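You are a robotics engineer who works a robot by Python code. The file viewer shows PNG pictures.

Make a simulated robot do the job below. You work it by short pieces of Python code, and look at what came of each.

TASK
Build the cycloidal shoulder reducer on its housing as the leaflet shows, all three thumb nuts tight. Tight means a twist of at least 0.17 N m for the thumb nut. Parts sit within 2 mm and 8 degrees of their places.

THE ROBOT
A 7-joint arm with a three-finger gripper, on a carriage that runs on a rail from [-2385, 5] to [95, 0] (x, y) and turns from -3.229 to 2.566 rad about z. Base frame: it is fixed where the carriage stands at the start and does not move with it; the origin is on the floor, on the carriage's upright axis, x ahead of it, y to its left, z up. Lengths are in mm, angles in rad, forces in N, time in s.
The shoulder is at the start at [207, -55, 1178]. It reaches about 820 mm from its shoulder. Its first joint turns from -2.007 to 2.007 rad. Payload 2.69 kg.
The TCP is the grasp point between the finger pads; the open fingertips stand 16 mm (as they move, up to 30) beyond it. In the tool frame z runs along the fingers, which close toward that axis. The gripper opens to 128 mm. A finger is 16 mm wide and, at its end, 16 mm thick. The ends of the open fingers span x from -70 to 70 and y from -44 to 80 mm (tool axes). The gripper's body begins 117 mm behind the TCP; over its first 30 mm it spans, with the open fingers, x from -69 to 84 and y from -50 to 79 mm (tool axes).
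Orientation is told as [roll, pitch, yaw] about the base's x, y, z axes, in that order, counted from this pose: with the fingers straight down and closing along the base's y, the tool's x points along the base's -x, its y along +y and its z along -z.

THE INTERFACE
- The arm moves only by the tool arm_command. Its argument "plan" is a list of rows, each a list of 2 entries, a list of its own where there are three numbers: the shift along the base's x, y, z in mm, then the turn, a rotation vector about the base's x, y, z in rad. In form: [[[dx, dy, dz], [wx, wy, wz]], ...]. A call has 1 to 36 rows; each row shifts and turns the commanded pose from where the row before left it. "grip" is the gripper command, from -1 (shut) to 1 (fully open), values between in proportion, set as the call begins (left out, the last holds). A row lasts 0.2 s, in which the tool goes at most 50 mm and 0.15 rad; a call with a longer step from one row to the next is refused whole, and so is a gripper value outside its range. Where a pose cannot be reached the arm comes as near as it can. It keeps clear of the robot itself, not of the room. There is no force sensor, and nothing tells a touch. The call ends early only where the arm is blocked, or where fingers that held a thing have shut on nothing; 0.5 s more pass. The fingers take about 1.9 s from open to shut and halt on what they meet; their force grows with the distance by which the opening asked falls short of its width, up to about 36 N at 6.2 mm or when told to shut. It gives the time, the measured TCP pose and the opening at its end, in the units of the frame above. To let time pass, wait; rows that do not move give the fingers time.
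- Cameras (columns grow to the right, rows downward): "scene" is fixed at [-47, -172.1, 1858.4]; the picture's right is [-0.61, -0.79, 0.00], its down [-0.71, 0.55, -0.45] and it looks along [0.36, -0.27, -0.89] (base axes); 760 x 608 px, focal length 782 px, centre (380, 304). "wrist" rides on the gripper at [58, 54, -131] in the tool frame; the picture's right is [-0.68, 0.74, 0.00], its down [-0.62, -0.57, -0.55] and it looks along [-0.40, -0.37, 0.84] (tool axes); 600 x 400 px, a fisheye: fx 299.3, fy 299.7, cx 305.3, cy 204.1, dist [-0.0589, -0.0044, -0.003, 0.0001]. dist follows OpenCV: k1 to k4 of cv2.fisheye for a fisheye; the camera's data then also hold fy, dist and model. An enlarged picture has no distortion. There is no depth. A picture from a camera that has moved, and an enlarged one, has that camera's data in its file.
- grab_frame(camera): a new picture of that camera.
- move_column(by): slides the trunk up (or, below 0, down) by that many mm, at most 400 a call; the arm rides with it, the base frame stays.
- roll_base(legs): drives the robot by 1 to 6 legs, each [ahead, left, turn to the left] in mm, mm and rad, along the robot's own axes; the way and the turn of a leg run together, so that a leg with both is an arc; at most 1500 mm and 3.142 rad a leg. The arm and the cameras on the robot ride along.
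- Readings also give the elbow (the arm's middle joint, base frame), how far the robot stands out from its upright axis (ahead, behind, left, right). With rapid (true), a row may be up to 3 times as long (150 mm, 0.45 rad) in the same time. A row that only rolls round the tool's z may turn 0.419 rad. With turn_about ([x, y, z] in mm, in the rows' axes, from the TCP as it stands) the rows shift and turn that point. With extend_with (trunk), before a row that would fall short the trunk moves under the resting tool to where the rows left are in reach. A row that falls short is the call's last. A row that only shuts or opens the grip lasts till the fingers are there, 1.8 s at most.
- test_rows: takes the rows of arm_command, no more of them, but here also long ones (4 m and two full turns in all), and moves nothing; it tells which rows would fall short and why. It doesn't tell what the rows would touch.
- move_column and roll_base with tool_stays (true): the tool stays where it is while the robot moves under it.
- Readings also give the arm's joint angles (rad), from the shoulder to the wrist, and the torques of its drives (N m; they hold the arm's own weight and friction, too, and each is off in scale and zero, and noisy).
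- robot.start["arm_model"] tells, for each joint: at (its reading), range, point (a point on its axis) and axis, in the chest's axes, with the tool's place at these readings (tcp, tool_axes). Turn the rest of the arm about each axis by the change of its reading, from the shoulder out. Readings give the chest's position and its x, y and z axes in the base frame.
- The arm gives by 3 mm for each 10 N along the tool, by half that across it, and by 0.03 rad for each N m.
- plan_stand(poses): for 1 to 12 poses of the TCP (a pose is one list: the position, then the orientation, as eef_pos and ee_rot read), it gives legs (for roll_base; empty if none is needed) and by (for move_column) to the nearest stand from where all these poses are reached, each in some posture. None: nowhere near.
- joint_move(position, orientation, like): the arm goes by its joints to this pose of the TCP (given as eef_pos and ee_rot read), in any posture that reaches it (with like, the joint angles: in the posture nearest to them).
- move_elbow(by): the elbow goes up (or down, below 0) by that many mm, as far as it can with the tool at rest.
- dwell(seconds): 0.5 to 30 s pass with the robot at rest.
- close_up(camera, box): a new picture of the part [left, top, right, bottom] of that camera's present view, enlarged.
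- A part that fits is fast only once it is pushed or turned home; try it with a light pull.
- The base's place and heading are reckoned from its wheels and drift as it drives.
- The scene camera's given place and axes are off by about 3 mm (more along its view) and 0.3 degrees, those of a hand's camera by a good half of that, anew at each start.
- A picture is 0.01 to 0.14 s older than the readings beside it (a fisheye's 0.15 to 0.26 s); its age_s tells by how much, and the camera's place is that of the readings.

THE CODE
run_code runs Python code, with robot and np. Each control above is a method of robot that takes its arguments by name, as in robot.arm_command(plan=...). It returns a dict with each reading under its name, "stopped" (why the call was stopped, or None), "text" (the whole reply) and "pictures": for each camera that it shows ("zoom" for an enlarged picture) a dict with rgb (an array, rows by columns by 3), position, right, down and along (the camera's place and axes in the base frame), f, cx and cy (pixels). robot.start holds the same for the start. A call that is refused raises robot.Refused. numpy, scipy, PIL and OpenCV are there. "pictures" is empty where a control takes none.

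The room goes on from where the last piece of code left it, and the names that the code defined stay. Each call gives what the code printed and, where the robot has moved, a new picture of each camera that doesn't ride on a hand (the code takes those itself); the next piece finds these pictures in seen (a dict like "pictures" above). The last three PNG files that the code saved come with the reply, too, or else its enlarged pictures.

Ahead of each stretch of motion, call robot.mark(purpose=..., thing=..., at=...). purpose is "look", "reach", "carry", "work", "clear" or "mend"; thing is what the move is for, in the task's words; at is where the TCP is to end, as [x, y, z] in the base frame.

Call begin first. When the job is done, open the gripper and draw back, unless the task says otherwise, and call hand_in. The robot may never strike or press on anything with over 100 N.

Request:
begin()

```text
The code runs in /workdir/runs/start0.
time_s: 0.0
eef_pos: [556.0, -204.1, 1115.9]
ee_rot: [-0.001, 0.0, -0.001]
grip_width: 128.2
joint angles: [0.36, 0.044, 0.419, 1.518, -0.408, 1.426, -0.812]
joint torques: [0.88, -0.7, -7.08, -6.21, -0.01, -0.04, 0.35]
elbow: [342.3, -114.3, 1447.5]
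trunk travel left (down, up): [-815.0, 175.0]
robot x, y, heading: [0.7, -2.6, 0.002]
stands out: [636.0, 2595.0, 228.0, 263.0]
chest position: [-0.4, -0.3, 1197.9]
chest axes: [[1.0, 0.0, 0.0], [0.0, 1.0, 0.0], [0.0, 0.0, 1.0]]
at 0 s; pictures: scene
```

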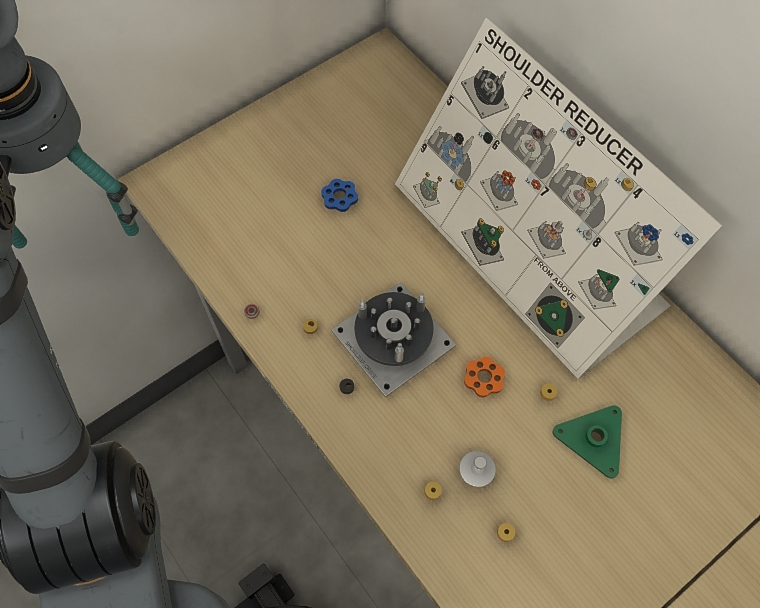

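```python
from PIL import Image
import cv2
print(robot.start.keys())
print(robot.start["arm_model"])
print({k:v for k,v in robot.start["pictures"]["scene"].items() if k!='rgb'})
def cu(cam, box, name=None):
    r = robot.close_up(camera=cam, box=box)
    p = r["pictures"]["zoom"]
    if name: Image.fromarray(p["rgb"]).save(name)
    return p
p=cu("scene",[390,10,730,390],"a.png")
print(p["rgb"].shape,{k:v for k,v in p.items() if k!='rgb'})
p=cu("scene",[440,35,590,185],"b.png")
p=cu("scene",[540,140,710,290],"c.png")
```

```text
dict_keys(['stopped', 'text', 'time_s', 'eef_pos', 'ee_rot', 'grip_width', 'joint angles', 'joint torques', 'elbow', 'trunk travel left (down, up)', 'robot x, y, heading', 'stands out', 'chest position', 'chest axes', 'pictures', 'arm_model'])
{'at': [0.36041, 0.04294, 0.41853, 1.51896, -0.40823, 1.42576, -0.8114], 'range': [[-1.95477, 1.95477], [-2.35619, 2.35619], [-0.31416, 2.70526], [0.03491, 2.56563], [-2.86234, 2.86234], [-2.86234, 2.86234], [-3.00197, 3.00197]], 'point': [[60.0, 0.0, -100.0], [206.9, -55.4, -20.0], [206.9, -55.4, 0.0], [343.8, -113.8, 248.1], [419.4, -146.0, 254.2], [555.5, -204.1, 197.4], [555.5, -204.1, 127.4]], 'axis': [[0.0, 0.0, -1.0], [0.0, 0.0, -1.0], [0.3924, 0.9198, 0.0], [0.3924, 0.9198, 0.0], [0.8587, -0.3663, -0.3585], [0.6281, 0.5962, -0.5002], [0.0, 0.0, -1.0]], 'slides': [False, False, False, False, False, False, False], 'tcp': [555.5, -204.1, -82.6], 'tool_axes': [[-1.0, 0.0001, 0.0], [0.0001, 1.0, 0.0], [0.0, 0.0, -1.0]]}
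{'position': array([ -47. , -172.1, 1858.4]), 'right': array([-0.61  , -0.7924,  0.    ]), 'down': array([-0.7081,  0.5451, -0.4487]), 'along': array([ 0.3556, -0.2737, -0.8937]), 'f': 782.4, 'cx': 380.0, 'cy': 304.0, 'age_s': 0.045}
(608, 760, 3) {'position': array([ -47. , -172.1, 1858.4]), 'right': array([-0.61  , -0.7924,  0.    ]), 'down': array([-0.7081,  0.5451, -0.4487]), 'along': array([ 0.3556, -0.2737, -0.8937]), 'f': 1251.8, 'cx': 152.0, 'cy': 470.4, 'age_s': 0.045}
at 0 s; pictures: a.png, b.png, c.png
```

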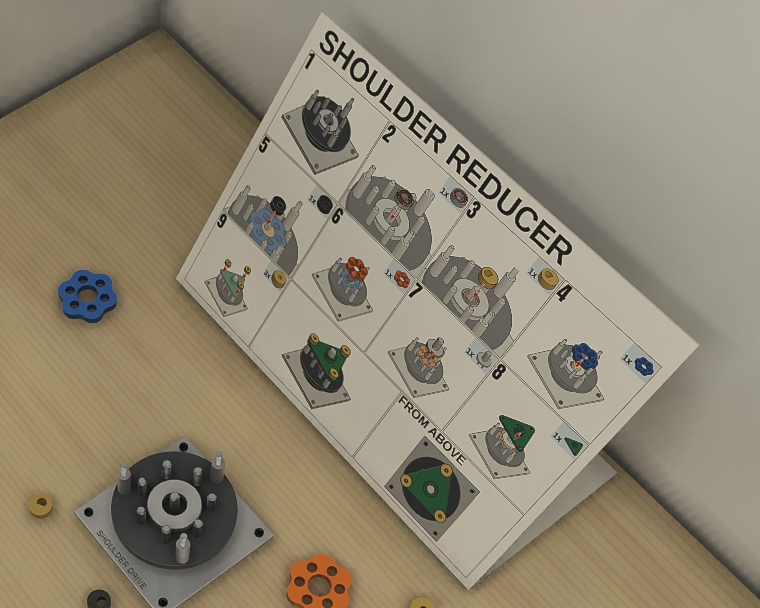

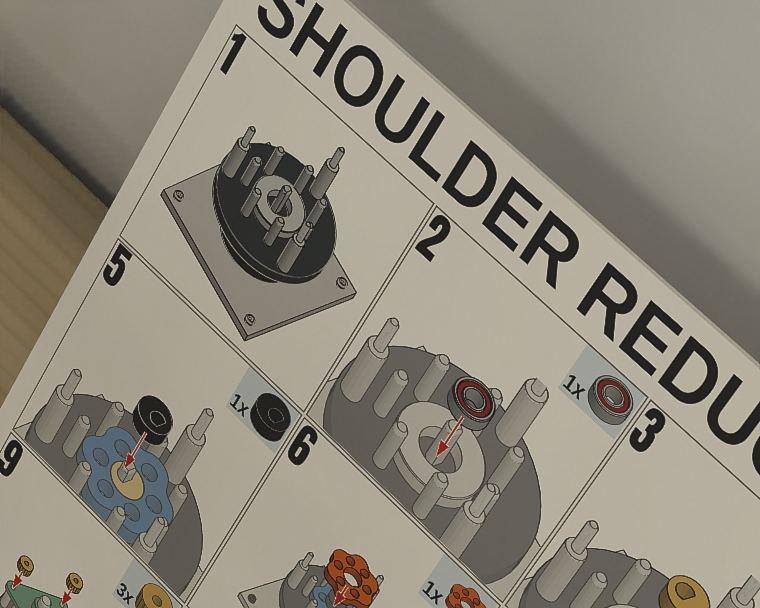

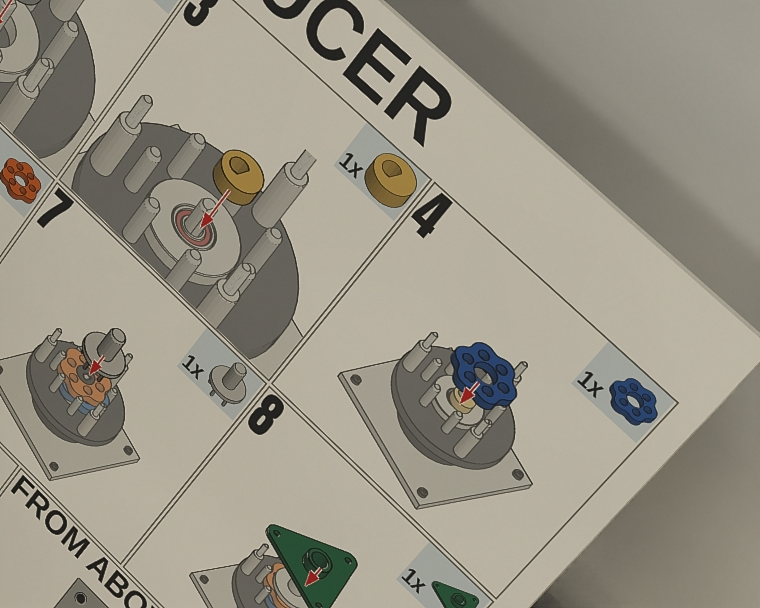

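```python
S0=robot.start["pictures"]["scene"]
def mosaic(box, z=6):
    # builds big image of the scene cam at zoom z
    l,t,r,b=box
    W=int((r-l)*z);H=int((b-t)*z)
    out=np.zeros((H,W,3),np.uint8)
    w=760/z;h=608/z
    y=t
    while y<b:
        x=l
        while x<r:
            xx=min(x,760-w); yy=min(y,608-h)
            p=cu("scene",[xx,yy,xx+w,yy+h])
            s=p['f']/S0['f']
            # zoom px -> orig: (u-cx)/s+380
            k=z/s
            M=np.array([[k,0,(380-p['cx']/s-l)*z],[0,k,(304-p['cy']/s-t)*z]])
            im=cv2.warpAffine(p['rgb'],M,(W,H))
            m=cv2.warpAffine(np.ones(p['rgb'].shape[:2],np.uint8)*255,M,(W,H))>250
            out[m]=im[m]
            x+=w-4
        y+=h-4
    return out
big=mosaic([390,10,730,390])
src=(np.array([[486,17],[722,226],[578,378],[395,184]])-[390,10])*6
dst=np.array([[0,0],[2100,0],[2100,1600],[0,1600]])
Hm=cv2.getPerspectiveTransform(src.astype(np.float32),dst.astype(np.float32))
leaf=cv2.warpPerspective(big,Hm,(2100,1600),flags=cv2.INTER_CUBIC)
Image.fromarray(leaf).save("leaf.png")
Image.fromarray(leaf[170:1120,0:1060]).save("a.png")
Image.fromarray(leaf[170:1120,1040:]).save("b.png")
Image.fromarray(leaf[1080:,:]).save("c.png")
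```

```text
at 0 s; pictures: a.png, b.png
```

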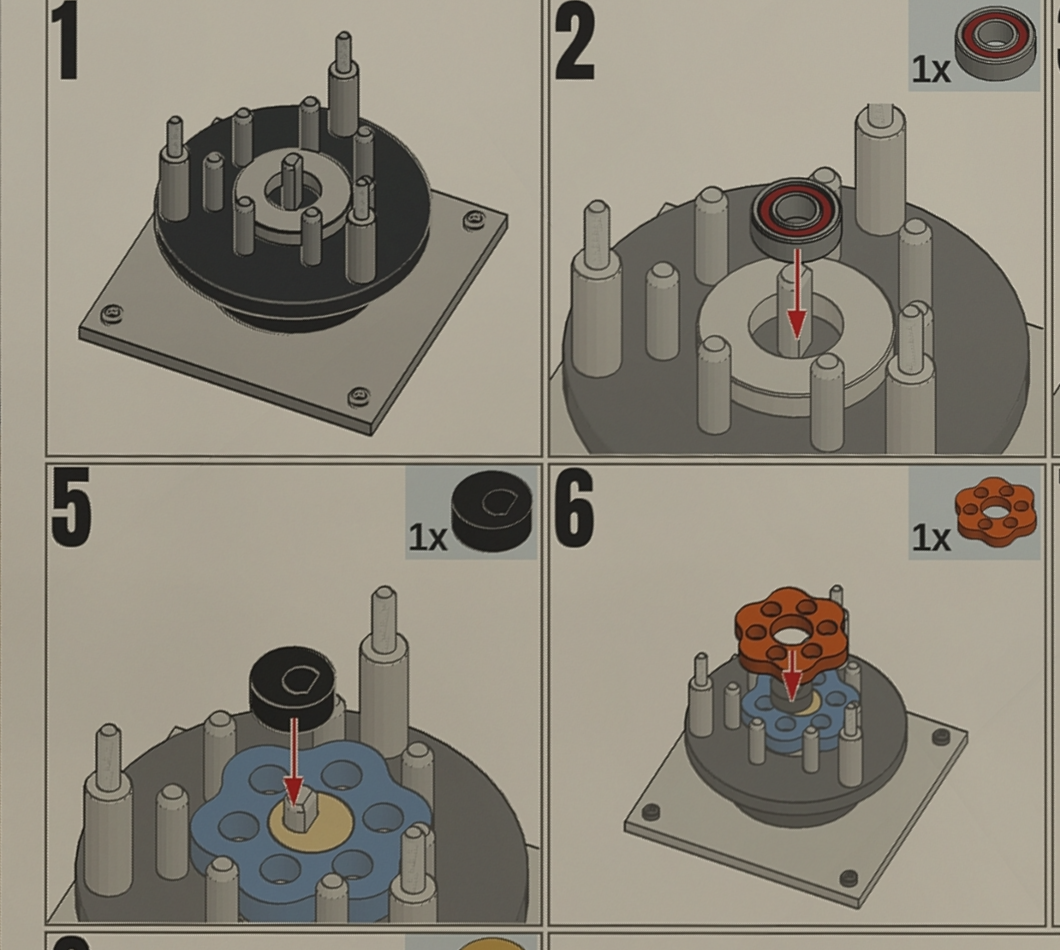

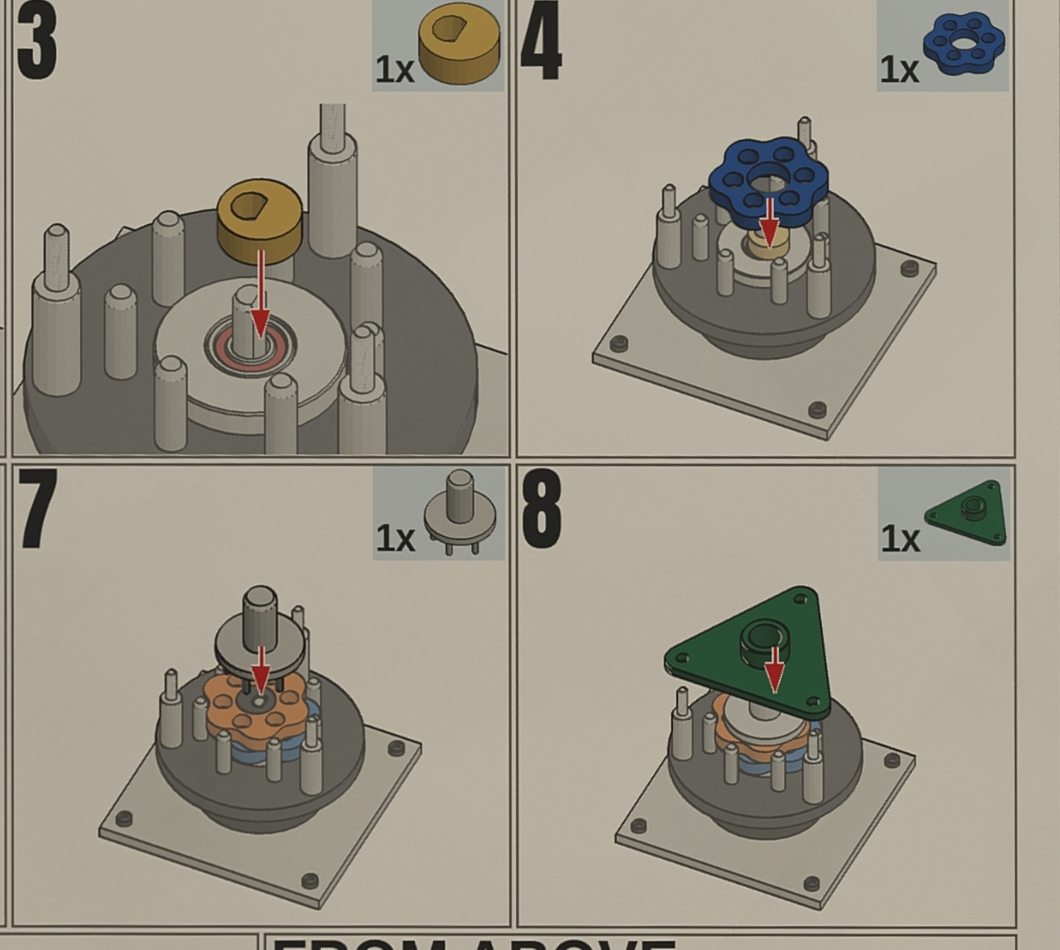

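View /workdir/runs/start0/c.png

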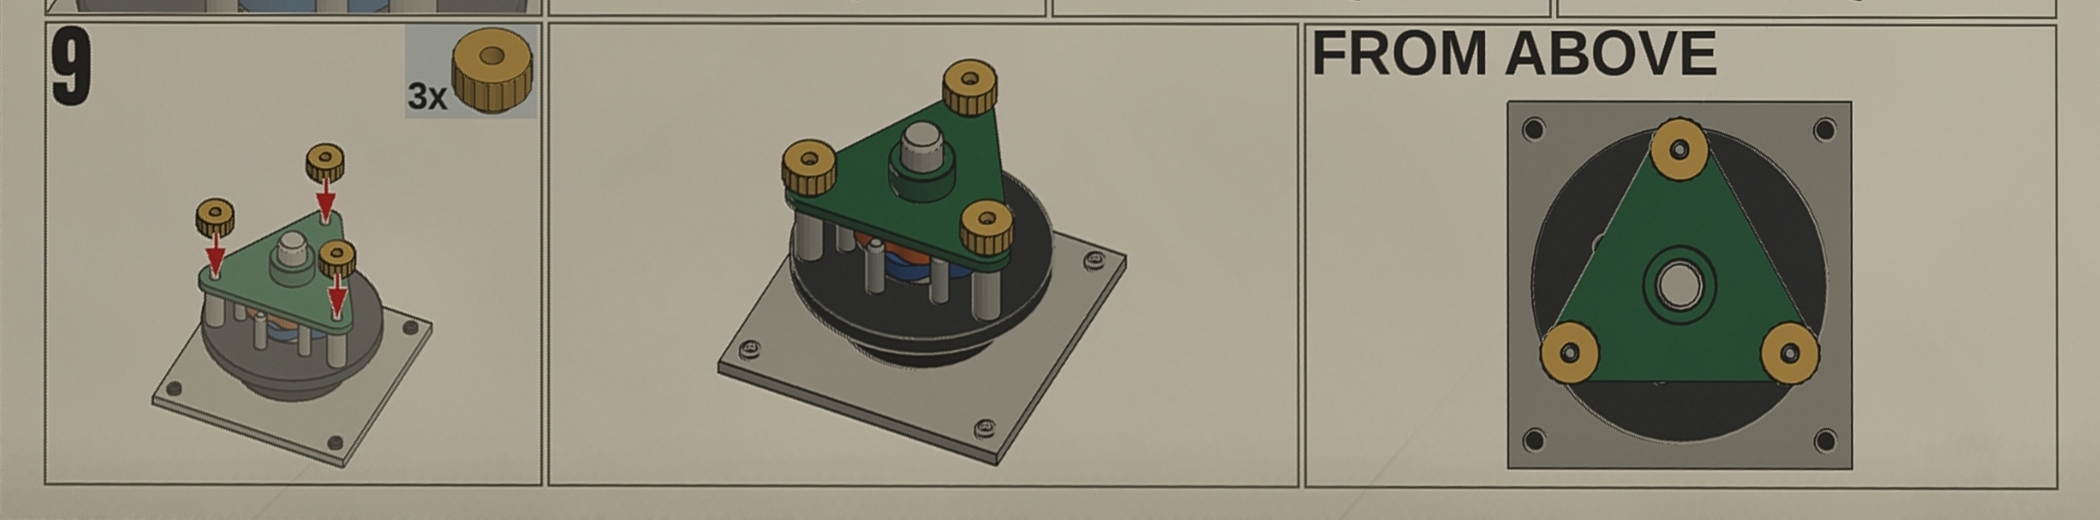

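```python
def cuc(cam,u,v,w=126.7,name=None):
    h=w*(0.8 if cam=="scene" else 2/3)
    return cu(cam,[u-w/2,v-h/2,u+w/2,v+h/2],name)
Z={}
Z['house']=cuc("scene",394,338,150,"a.png")
Z['small']=cuc("scene",300,345,140,"b.png")
w=robot.grab_frame(camera="wrist")
W0=w["pictures"]["wrist"]
print({k:v for k,v in W0.items() if k!='rgb'})
Image.fromarray(W0['rgb']).save("c.png")
```

```text
{'position': array([ 497.4, -150.5, 1245.9]), 'right': array([ 0.6763,  0.7367, -0.001 ]), 'down': array([ 0.6159, -0.5648,  0.5493]), 'along': array([ 0.4041, -0.3721, -0.8356]), 'f': 299.3, 'cx': 305.3, 'cy': 204.1, 'fy': 299.7, 'dist': array([-0.0589, -0.0044, -0.003 ,  0.0001]), 'model': 'fisheye', 'age_s': 0.172}
at 0 s; pictures: a.png, b.png, c.png
```

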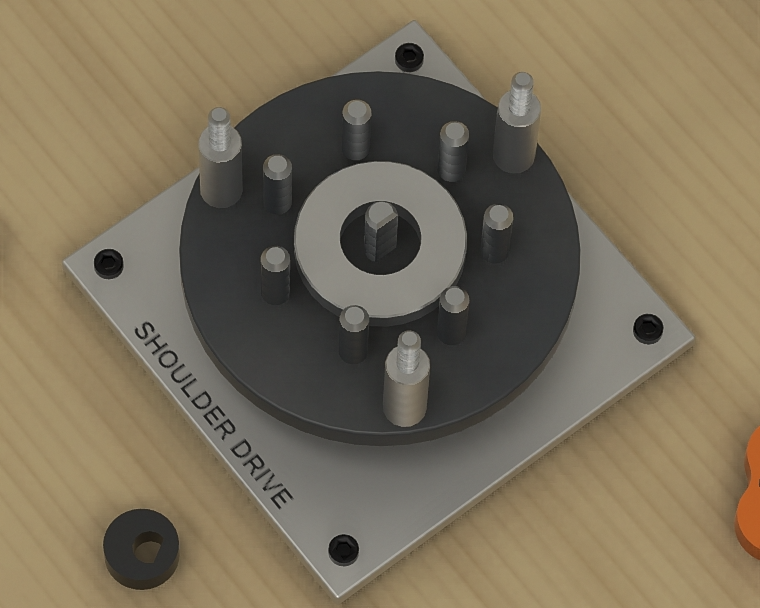

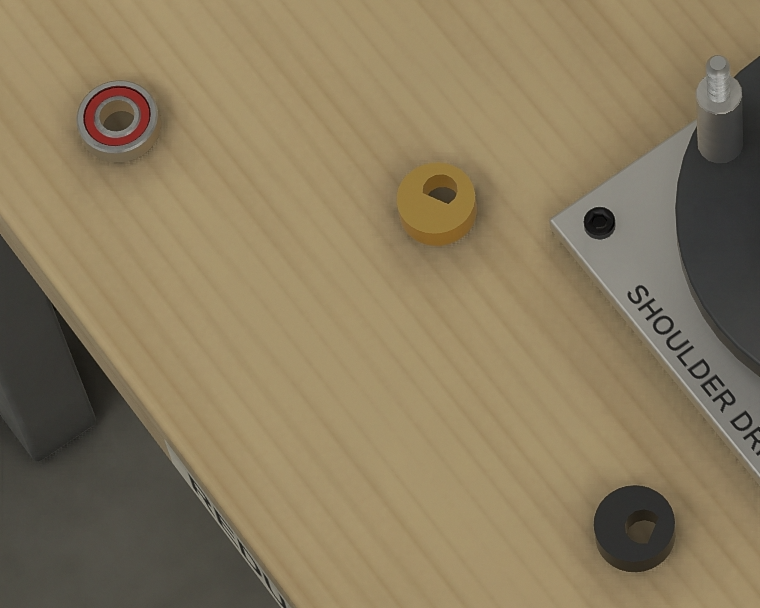

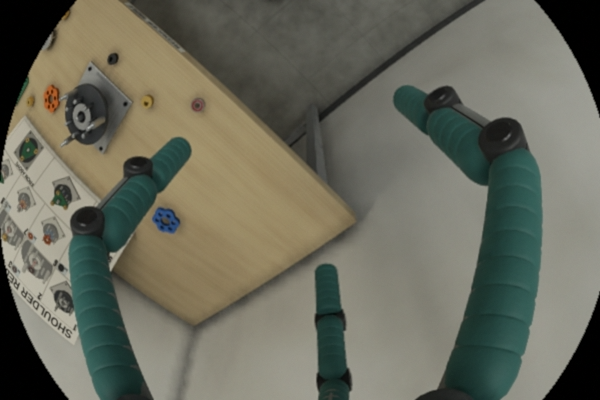

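```python
Z['or']=cuc("scene",515,385,126.7,"a.png")
Z['fl']=cuc("scene",470,492,126.7,"b.png")
Z['gr']=cuc("scene",590,440,126.7,"c.png")
Z['bl']=cuc("scene",340,195,126.7,"d.png")
```

```text
at 0 s; pictures: b.png, c.png, d.png
```

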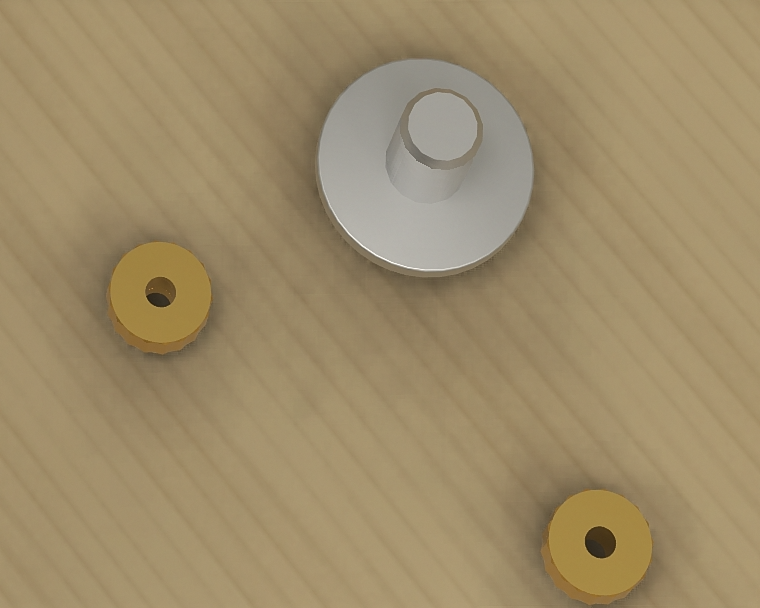

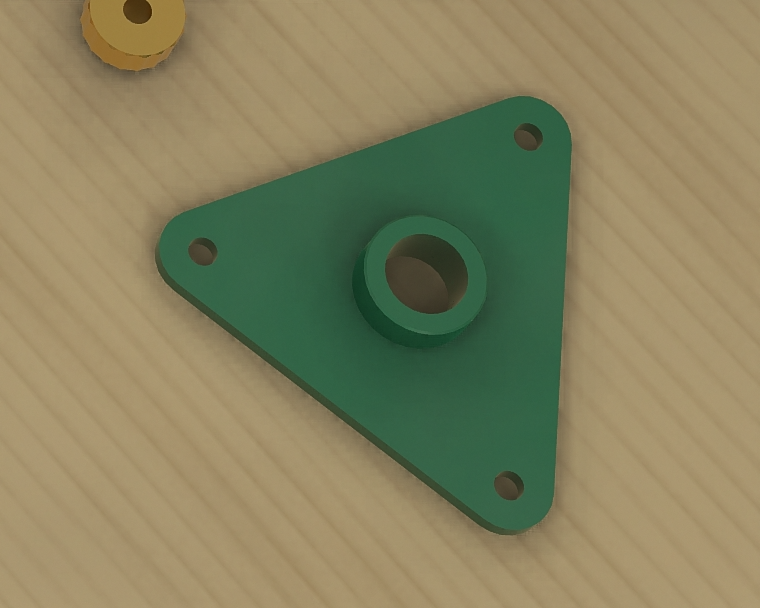

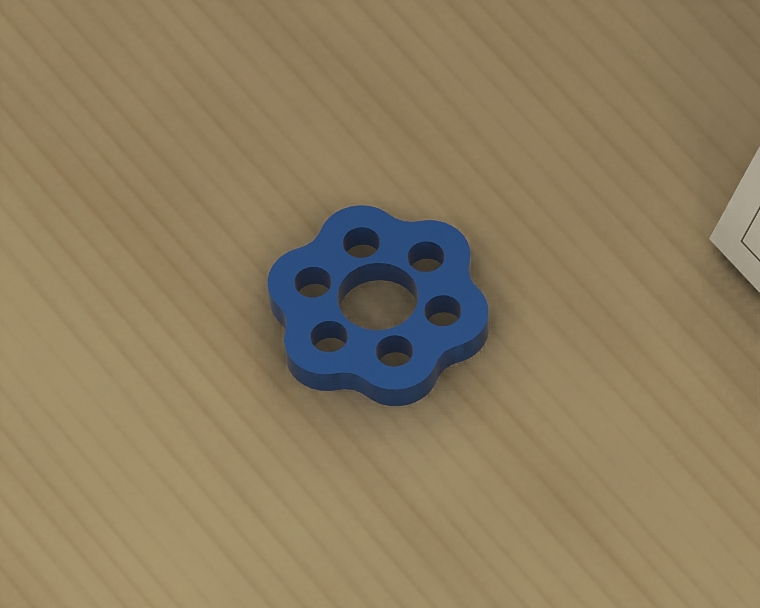

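View /workdir/runs/start0/a.png

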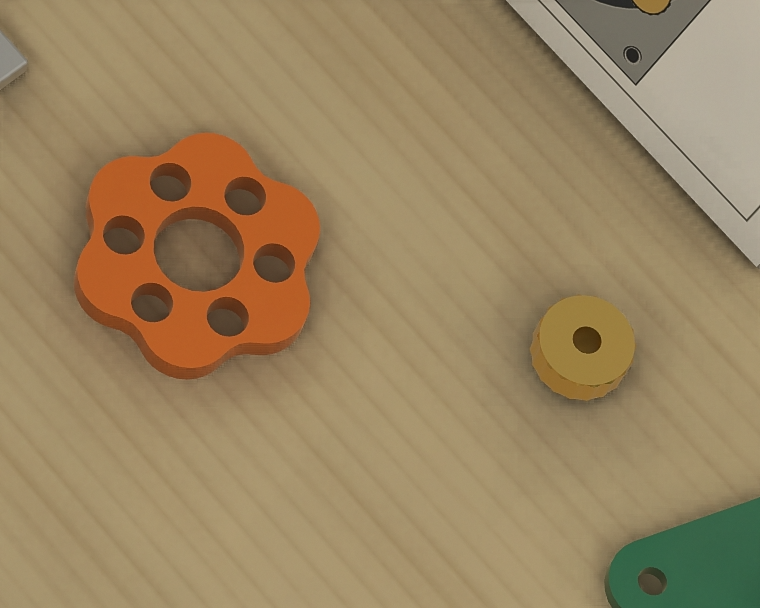

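```python
Z['w_house']=cuc("wrist",95,105,150,"a.png")
Z['w_small']=cuc("wrist",160,90,130,"b.png")
Z['w_bl']=cuc("wrist",166,220,100,"c.png")
for k in ['w_house','w_small','w_bl']:
    print(Z[k]['rgb'].shape,{a:v for a,v in Z[k].items() if a!='rgb'})
```

```text
(600, 600, 3) {'position': array([ 497.4, -150.5, 1245.9]), 'right': array([ 0.6763,  0.7367, -0.001 ]), 'down': array([ 0.6159, -0.5648,  0.5493]), 'along': array([ 0.4041, -0.3721, -0.8356]), 'f': 305.5, 'cx': 655.1, 'cy': 655.1, 'age_s': 0.172}
(600, 600, 3) {'position': array([ 497.4, -150.5, 1245.9]), 'right': array([ 0.6763,  0.7367, -0.001 ]), 'down': array([ 0.6159, -0.5648,  0.5493]), 'along': array([ 0.4041, -0.3721, -0.8356]), 'f': 759.6, 'cx': 814.6, 'cy': 698.9, 'age_s': 0.172}
(600, 600, 3) {'position': array([ 497.4, -150.5, 1245.9]), 'right': array([ 0.6763,  0.7367, -0.001 ]), 'down': array([ 0.6159, -0.5648,  0.5493]), 'along': array([ 0.4041, -0.3721, -0.8356]), 'f': 1302.4, 'cx': 1003.3, 'cy': 215.2, 'age_s': 0.172}
at 0 s; pictures: a.png, b.png, c.png
```

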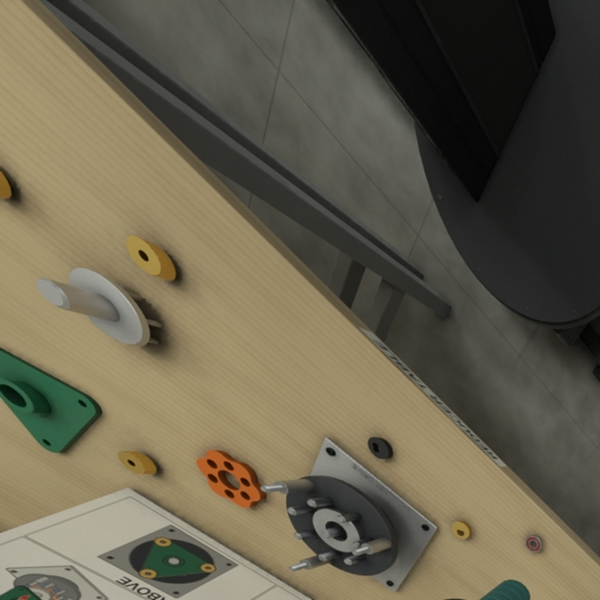

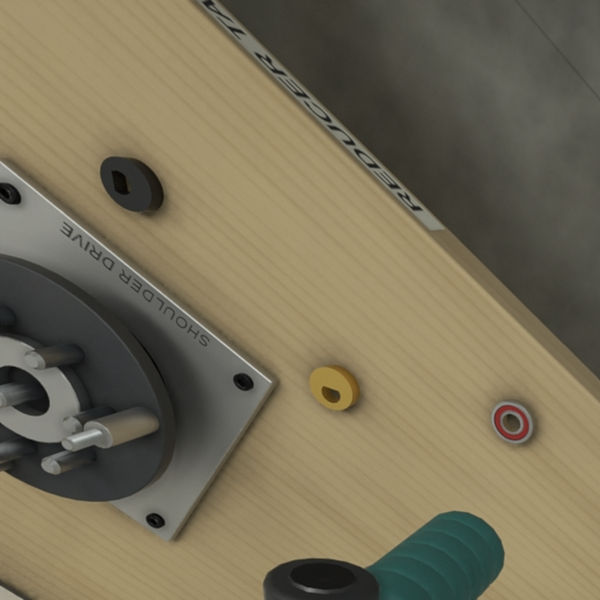

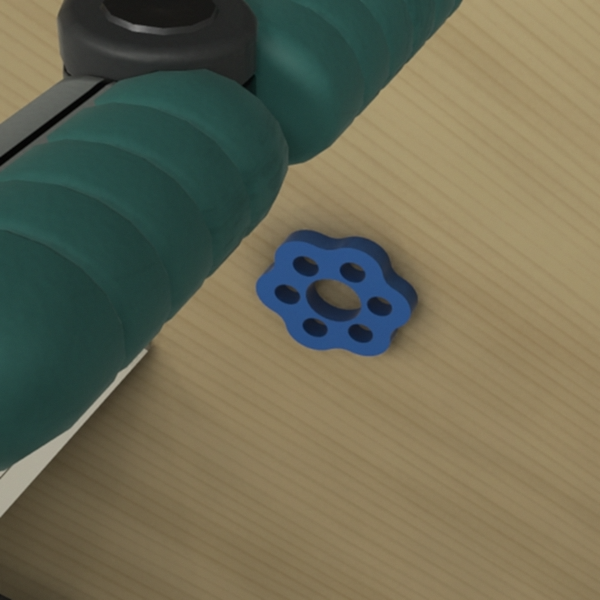

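```python
from scipy.spatial.transform import Rotation as Rot
from scipy.optimize import least_squares
np.set_printoptions(precision=3,suppress=True,linewidth=150)
def camR(p): return np.array([p['right'],p['down'],p['along']]).T
def ray(p,u,v):
    if p.get('model')=='fisheye':
        K=np.array([[p['f'],0,p['cx']],[0,p['fy'],p['cy']],[0,0,1]])
        xy=cv2.fisheye.undistortPoints(np.array([[[u,v]]],float),K,np.array(p['dist']))[0,0]
        d=np.array([xy[0],xy[1],1])
    else: d=np.array([(u-p['cx'])/p['f'],(v-p['cy'])/p['f'],1])
    d=camR(p)@d
    return np.array(p['position'],float),d/np.linalg.norm(d)
def proj(p,X):
    X=np.atleast_2d(X); c=(X-p['position'])@camR(p)
    if p.get('model')=='fisheye':
        r=np.hypot(c[:,0],c[:,1]); th=np.arctan2(r,c[:,2]); k=p['dist']
        td=th*(1+k[0]*th**2+k[1]*th**4+k[2]*th**6+k[3]*th**8)
        return np.c_[p['f']*td*c[:,0]/r+p['cx'],p['fy']*td*c[:,1]/r+p['cy']]
    return np.c_[p['f']*c[:,0]/c[:,2]+p['cx'],p['f']*c[:,1]/c[:,2]+p['cy']]
def onz(p,u,v,z):
    o,d=ray(p,u,v); return o+d*(z-o[2])/d[2]
def tri(obs):
    A=np.zeros((3,3));b=np.zeros(3);R=[]
    for p,u,v in obs:
        o,d=ray(p,u,v); M=np.eye(3)-np.outer(d,d);A+=M;b+=M@o;R.append((o,M))
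    X=np.linalg.solve(A,b)
    return X,[round(float(np.linalg.norm(M@(X-o))),2) for o,M in R]
print('bearing',tri([(Z['small'],117.5,116),(Z['w_small'],511,423)]))
print('brass',tri([(Z['small'],436,198),(Z['w_small'],331,389)]))
print('black',tri([(Z['small'],635,523),(Z['w_small'],125,183)]))
print('screw',tri([(Z['small'],599,220),(Z['w_small'],242,382)]))
print('corner',tri([(Z['small'],551,221),(Z['w_small'],273,381)]))
print('blue',tri([(Z['bl'],378,296),(Z['w_bl'],334,300)]))
print('stud',tri([(Z['small'],718,63),(Z['w_small'],68,443)]))
print('stud2',tri([(Z['house'],409,339),(Z['w_house'],264,488)]))
print('stud3',tri([(Z['house'],523,80),(Z['w_house'],293,567)]))
print('flange',tri([(Z['fl'],442,126),(Z['w_house'],52,293)]))
print('nut',tri([(Z['fl'],161,292),(Z['w_house'],144,256)]))
print('nut',tri([(Z['or'],587,340),(Z['w_house'],133,462)]))
print('or',tri([(Z['or'],199,249),(Z['w_house'],228,479)]))
print('gr',tri([(Z['gr'],203,251),(Z['w_house'],82,402)]))
```

```text
bearing (array([ 462.281, -329.925,  842.937]), [0.27, 0.27])
brass (array([ 391.324, -383.414,  841.656]), [0.18, 0.18])
black (array([ 286.319, -371.087,  840.159]), [0.22, 0.22])
screw (array([ 359.68 , -413.451,  841.705]), [0.14, 0.14])
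corner (array([ 368.728, -404.09 ,  837.759]), [0.21, 0.21])
blue (array([ 547.38 , -550.072,  842.007]), [1.58, 1.58])
stud (array([ 346.18 , -444.27 ,  916.064]), [0.65, 0.65])
stud2 (array([ 264.613, -444.448,  914.991]), [0.44, 0.44])
stud3 (array([ 305.17 , -515.109,  913.281]), [1.64, 1.64])
flange (array([  86.596, -436.212,  878.718]), [0.39, 0.39])
nut (array([ 100.858, -373.907,  844.353]), [0.87, 0.87])
nut (array([ 108.38 , -585.598,  843.159]), [0.52, 0.52])
or (array([ 180.577, -531.381,  839.091]), [0.31, 0.31])
gr (array([  58.559, -561.461,  834.509]), [0.35, 0.35])
at 0 s; pictures: none, as the robot has not moved
```

```python
Z['f1']=cuc("scene",100,190,150,"a.png")
Z['f2']=cu("wrist",[380,65,480,165],"b.png")
Z['f3']=cu("wrist",[280,245,380,345],"c.png")
```

```text
at 0 s; pictures: a.png, b.png, c.png
```

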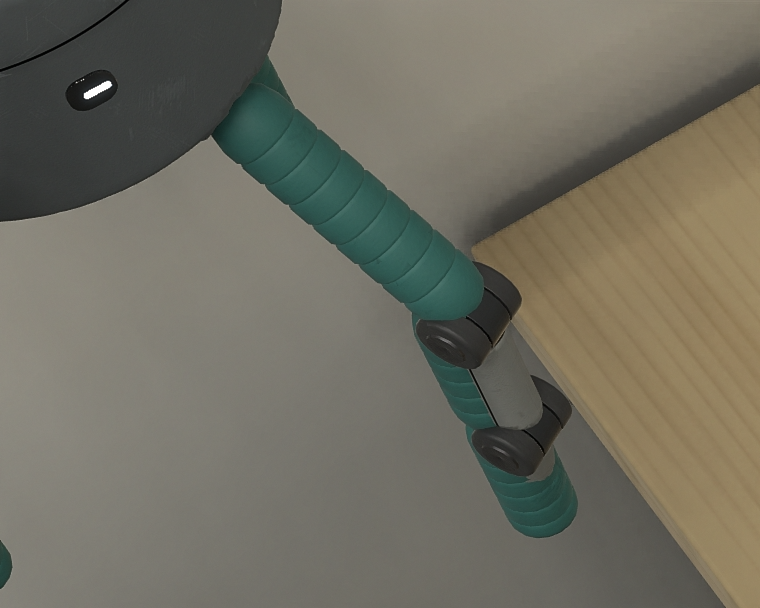

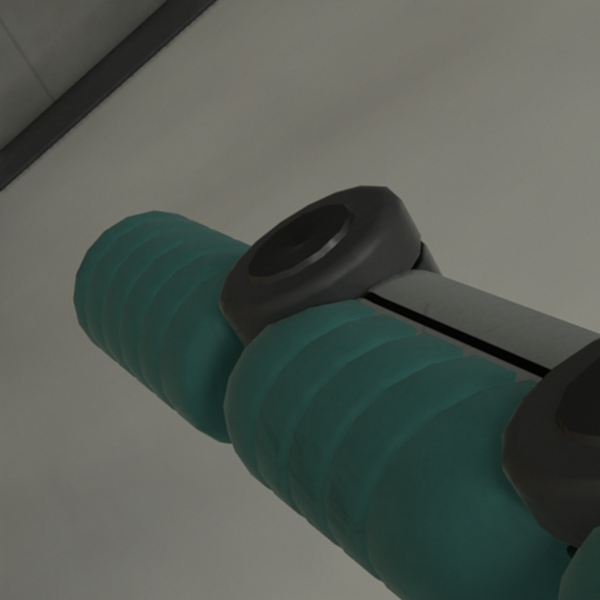

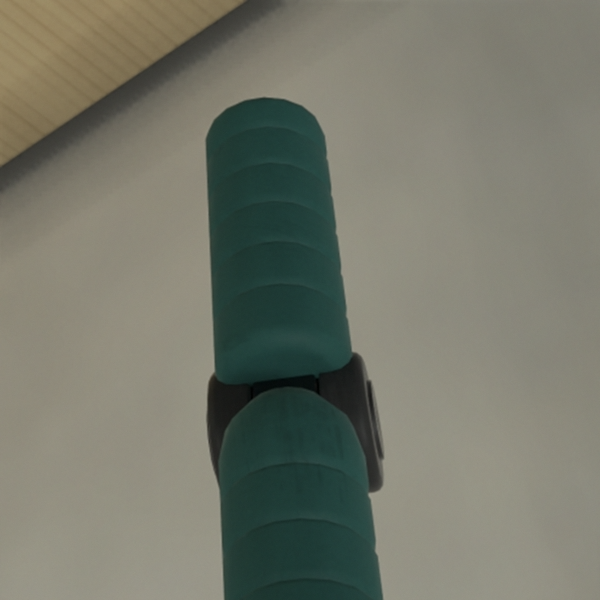

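```python
from scipy.ndimage import map_coordinates, gaussian_filter
def circ(c,r,n=72,a0=0,a1=2*np.pi):
    a=np.linspace(a0,a1,n,endpoint=False)
    return np.c_[c[0]+r*np.cos(a),c[1]+r*np.sin(a),np.full(n,c[2])]
def ortho(p,c,z,half,res=0.1):
    n=int(2*half/res)
    xs=c[0]+(np.arange(n)-n/2)*res; ys=c[1]-(np.arange(n)-n/2)*res
    X,Y=np.meshgrid(xs,ys)
    uv=proj(p,np.c_[X.ravel(),Y.ravel(),np.full(X.size,z)]).astype(np.float32)
    return cv2.remap(p['rgb'],uv[:,0].reshape(n,n),uv[:,1].reshape(n,n),cv2.INTER_CUBIC)
def draw(p,curves,name=None,s=1,crop=None,cols=None,gam=1.0,pts=None):
    im=p['rgb']
    if gam!=1: im=(255*(im/255.)**gam).astype(np.uint8)
    im=cv2.resize(im,None,fx=s,fy=s,interpolation=cv2.INTER_CUBIC) if s!=1 else im.copy()
    for i,c in enumerate(curves):
        uv=(proj(p,c)+0.5)*s-0.5
        col=(cols[i] if cols else (255,0,255))
        for u,v in uv:
            if abs(u)<1e4 and abs(v)<1e4: cv2.circle(im,(int(round(u*16)),int(round(v*16))),12,col,-1,cv2.LINE_AA,4)
    if pts is not None:
        for u,v in (np.array(pts)+0.5)*s-0.5: cv2.circle(im,(int(round(u*16)),int(round(v*16))),12,(0,255,0),-1,cv2.LINE_AA,4)
    if crop is not None: im=im[max(0,int(crop[1]*s)):int(crop[3]*s),max(0,int(crop[0]*s)):int(crop[2]*s)]
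    if name: Image.fromarray(im).save(name)
    return im
def smooth(p):
    if '_s' not in p: p['_s']=gaussian_filter(np.sqrt(p['rgb'].astype(float)/255)*255,(0.8,0.8,0))
    return p['_s']
def find_edges(p,C,win,thr=2.0):
    uv=proj(p,C); t=np.gradient(uv,axis=0); t/=np.linalg.norm(t,axis=1)[:,None]+1e-9
    nrm=np.c_[t[:,1],-t[:,0]]
    s=np.arange(-win-1,win+1.01,0.25); im=smooth(p)
    prof=0
    for k in (-1,0,1):
        P=uv[:,None,:]+s[None,:,None]*nrm[:,None,:]+k*t[:,None,:]
        prof=prof+np.stack([map_coordinates(im[...,c],[P[...,1],P[...,0]],order=1,mode='nearest') for c in range(3)],-1)/3
    g=np.linalg.norm(prof[:,8:]-prof[:,:-8],axis=-1)/2; ss=s[4:-4]
    gw=g*np.exp(-0.5*(ss/(win*0.8))**2)[None]
    i=gw.argmax(1); off=[];ok=[]
    H,W=im.shape[:2]
    for j,k in enumerate(i):
        while 0<k<len(ss)-1 and (g[j,k+1]>g[j,k] or g[j,k-1]>g[j,k]): k=k+1 if g[j,k+1]>g[j,k-1] else k-1
        a=max(0,k-3);b=min(len(ss),k+4); w=np.maximum(g[j,a:b]-0.6*g[j,k],0)
        off.append((w*ss[a:b]).sum()/(w.sum()+1e-9)); ok.append(g[j,k]>thr and 0<k<len(ss)-1 and 2<uv[j,0]<W-3 and 2<uv[j,1]<H-3)
    off=np.array(off);ok=np.array(ok)
    return uv+off[:,None]*nrm,nrm,ok
def fit(model,x0,wins=(6,4,2.5,2),thr=2.0,prior=None,ret=False):
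    # model(x)-> list of (pic, curve[, mask])
    x=np.array(x0,float)
    for win in wins:
        E=[]
        for m in model(x):
            e,n,ok=find_edges(m[0],m[1],win,thr)
            if len(m)>2: ok=ok&m[2]
            E.append((e,n,ok))
        def res(x):
            r=[((proj(m[0],m[1])-e)*n).sum(1)[ok] for m,(e,n,ok) in zip(model(x),E)]
            if prior: r.append(np.atleast_1d(prior(x)))
            return np.concatenate(r)
        sol=least_squares(res,x,loss='cauchy',f_scale=max(0.4,win/6)); x=sol.x
    r=res(x)
    print('  n',len(r),'med',round(float(np.median(np.abs(r))),2),'inl',round(float((np.abs(r)<0.7).mean()),2))
    return (x,E) if ret else x
T=832.0
Z['house']=cuc("scene",394,330,126.7)
p=Z['house']
Image.fromarray(cv2.resize((255*(p['rgb']/255.)**0.6).astype(np.uint8)[40:560,120:640],None,fx=2,fy=2,interpolation=cv2.INTER_CUBIC)).save("a.png")
```

```text
at 0 s; pictures: a.png
```

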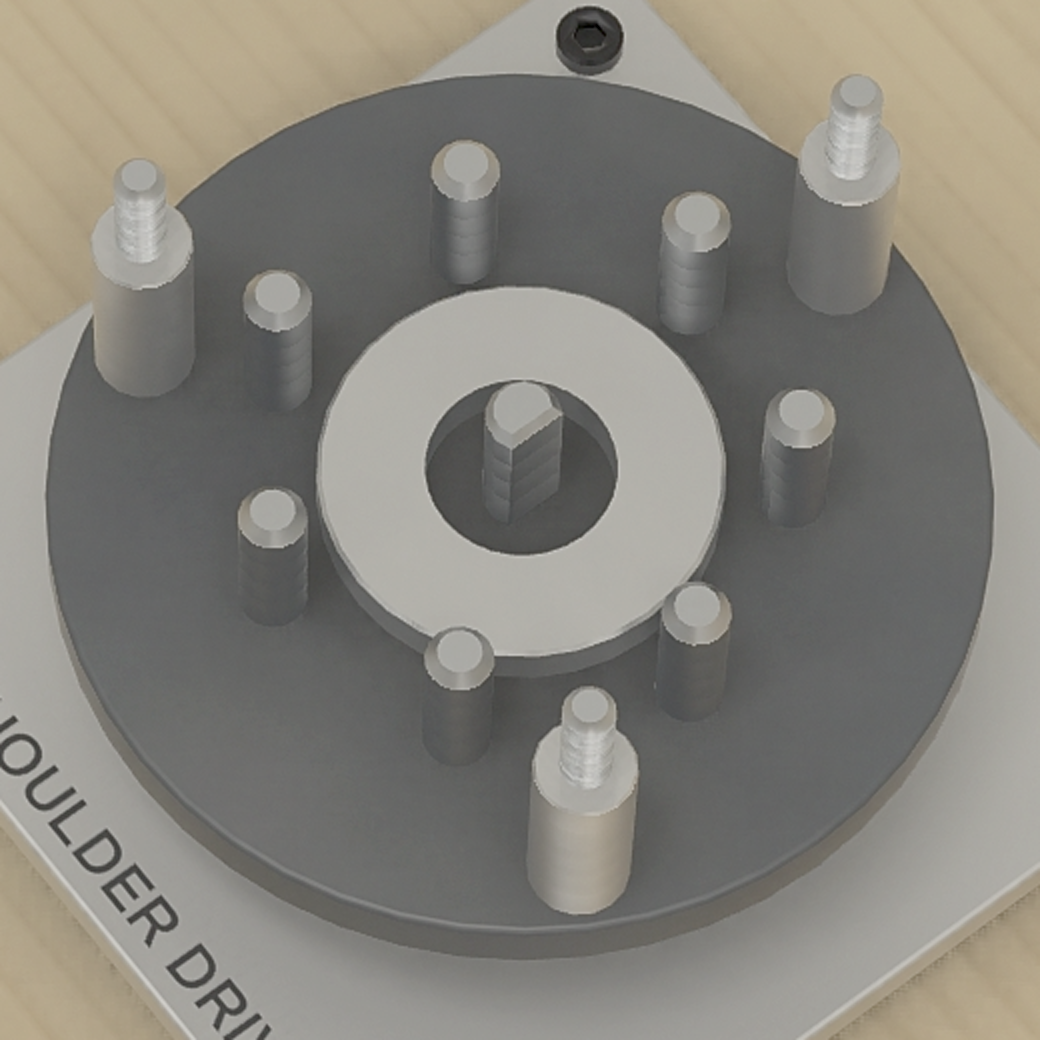

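```python
def q2(u,v): return (u+0.5)/2-0.5+120,(v+0.5)/2-0.5+40
p=Z['house']
studs=np.array([onz(p,*q2(*a),915) for a in [(139,176),(857,92),(589,705)]])
hc=studs.mean(0);print(studs,hc,np.linalg.norm(studs-hc,axis=1),np.degrees(np.arctan2(*(studs-hc)[:,1::-1].T)))
def zfor(pts,c):
    f=lambda z:np.mean([onz(p,*q2(*a),z[0]) for a in pts],0)[:2]-c[:2]
    z=least_squares(f,[900]).x[0]
    P=np.array([onz(p,*q2(*a),z) for a in pts])
    print('z',z,'res',f([z]),'r',np.linalg.norm((P-c)[:,:2],axis=1),'ang',np.degrees(np.arctan2(*(P-c)[:,1::-1].T)))
zfor([(466,162),(697,214),(800,410),(697,605),(460,650),(272,510),(277,292)],hc)
zfor([(142,243),(849,159),(585,769)],hc)
zfor([(426,468),(618,468),(522,380),(522,555)],hc)
zfor([(46,498),(993,498),(520,73),(520,928)],hc)
zfor([(523,408)],hc)
```

```text
[[ 347.171 -445.068  915.   ]
 [ 306.066 -515.961  915.   ]
 [ 265.095 -445.018  915.   ]] [ 306.11  -468.682  915.   ] [47.366 47.279 47.353] [ 29.904 -90.054 150.017]
z 893.1604160395614 res [0.07  0.083] r [31.717 31.48  31.339 31.56  31.531 31.704 31.739] ang [ -25.639  -77.039 -128.855  179.859  128.508   77.112   25.637]
z 897.9035416166079 res [0.035 0.042] r [47.403 47.324 47.611] ang [ 29.817 -89.797 149.898]
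z 876.2390445623888 res [0.05 0.06] r [11.178 11.022 11.232 11.111] ang [  52.689 -127.873  -37.656  141.546]
z 868.8655546745604 res [0.142 0.169] r [55.328 54.821 55.291 54.36 ] ang [  52.875 -128.058  -37.848  141.751]
z 892.2189266029599 res [0.142 0.169] r [0.221] ang [50.]
at 0 s; pictures: none, as the robot has not moved
```

```python
def pol(c,r,a,z): return np.array([c[0]+r*np.cos(a),c[1]+r*np.sin(a),z])
def hmodel(x):
    cx,cy,ph,zf,Rf,zb,Rb,Ri,Rp,zp,rp,Rs,zq,rq,rs=x
    c=[cx,cy]; L=[circ([cx,cy,zf],Rf,150),circ([cx,cy,zb],Rb,100),circ([cx,cy,zb],Ri,60)]
    for k in range(7): L.append(circ(pol(c,Rp,ph+np.pi+k*2*np.pi/7,zp),rp,24))
    for k in range(3):
        a=ph+np.radians(30+120*k)
        L.append(circ(pol(c,Rs,a,zq),rq,30)); L.append(circ(pol(c,Rs,a,915),rs,20))
    return [(p,l) for l in L]
xh=fit(hmodel,[306.1,-468.7,0,868.9,55,876.2,23.5,11.15,31.55,893.1,2.5,47.35,898,5.8,2.0],wins=(3,2,2))
print(xh)
draw(p,[m[1] for m in hmodel(xh)],"a.png",s=2,crop=(120,40,640,560),gam=0.7)
Z['be']=cuc("scene",280,320); Z['bk']=cuc("scene",347,385)
ims=[ortho(Z['be'],onz(Z['small'],117.5,116,T+7),T+7,16,0.08),ortho(Z['be'],onz(Z['small'],436,198,T+8),T+8,16,0.08),(255*(ortho(Z['bk'],onz(Z['small'],635,523,T+8),T+8,16,0.08)/255)**0.6).astype(np.uint8)]
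Image.fromarray(np.hstack(ims)).save("b.png")
Image.fromarray((255*(ortho(p,xh[:2],892.2,8,0.02)/255)**0.8).astype(np.uint8)).save("c.png")
```

```text
n 599 med 0.28 inl 0.76
[ 306.34  -468.769   -0.     868.855   55.003  875.315   23.624   11.027   31.62   892.653    2.563   47.404  897.499    5.824    2.056]
at 0 s; pictures: a.png, b.png, c.png
```

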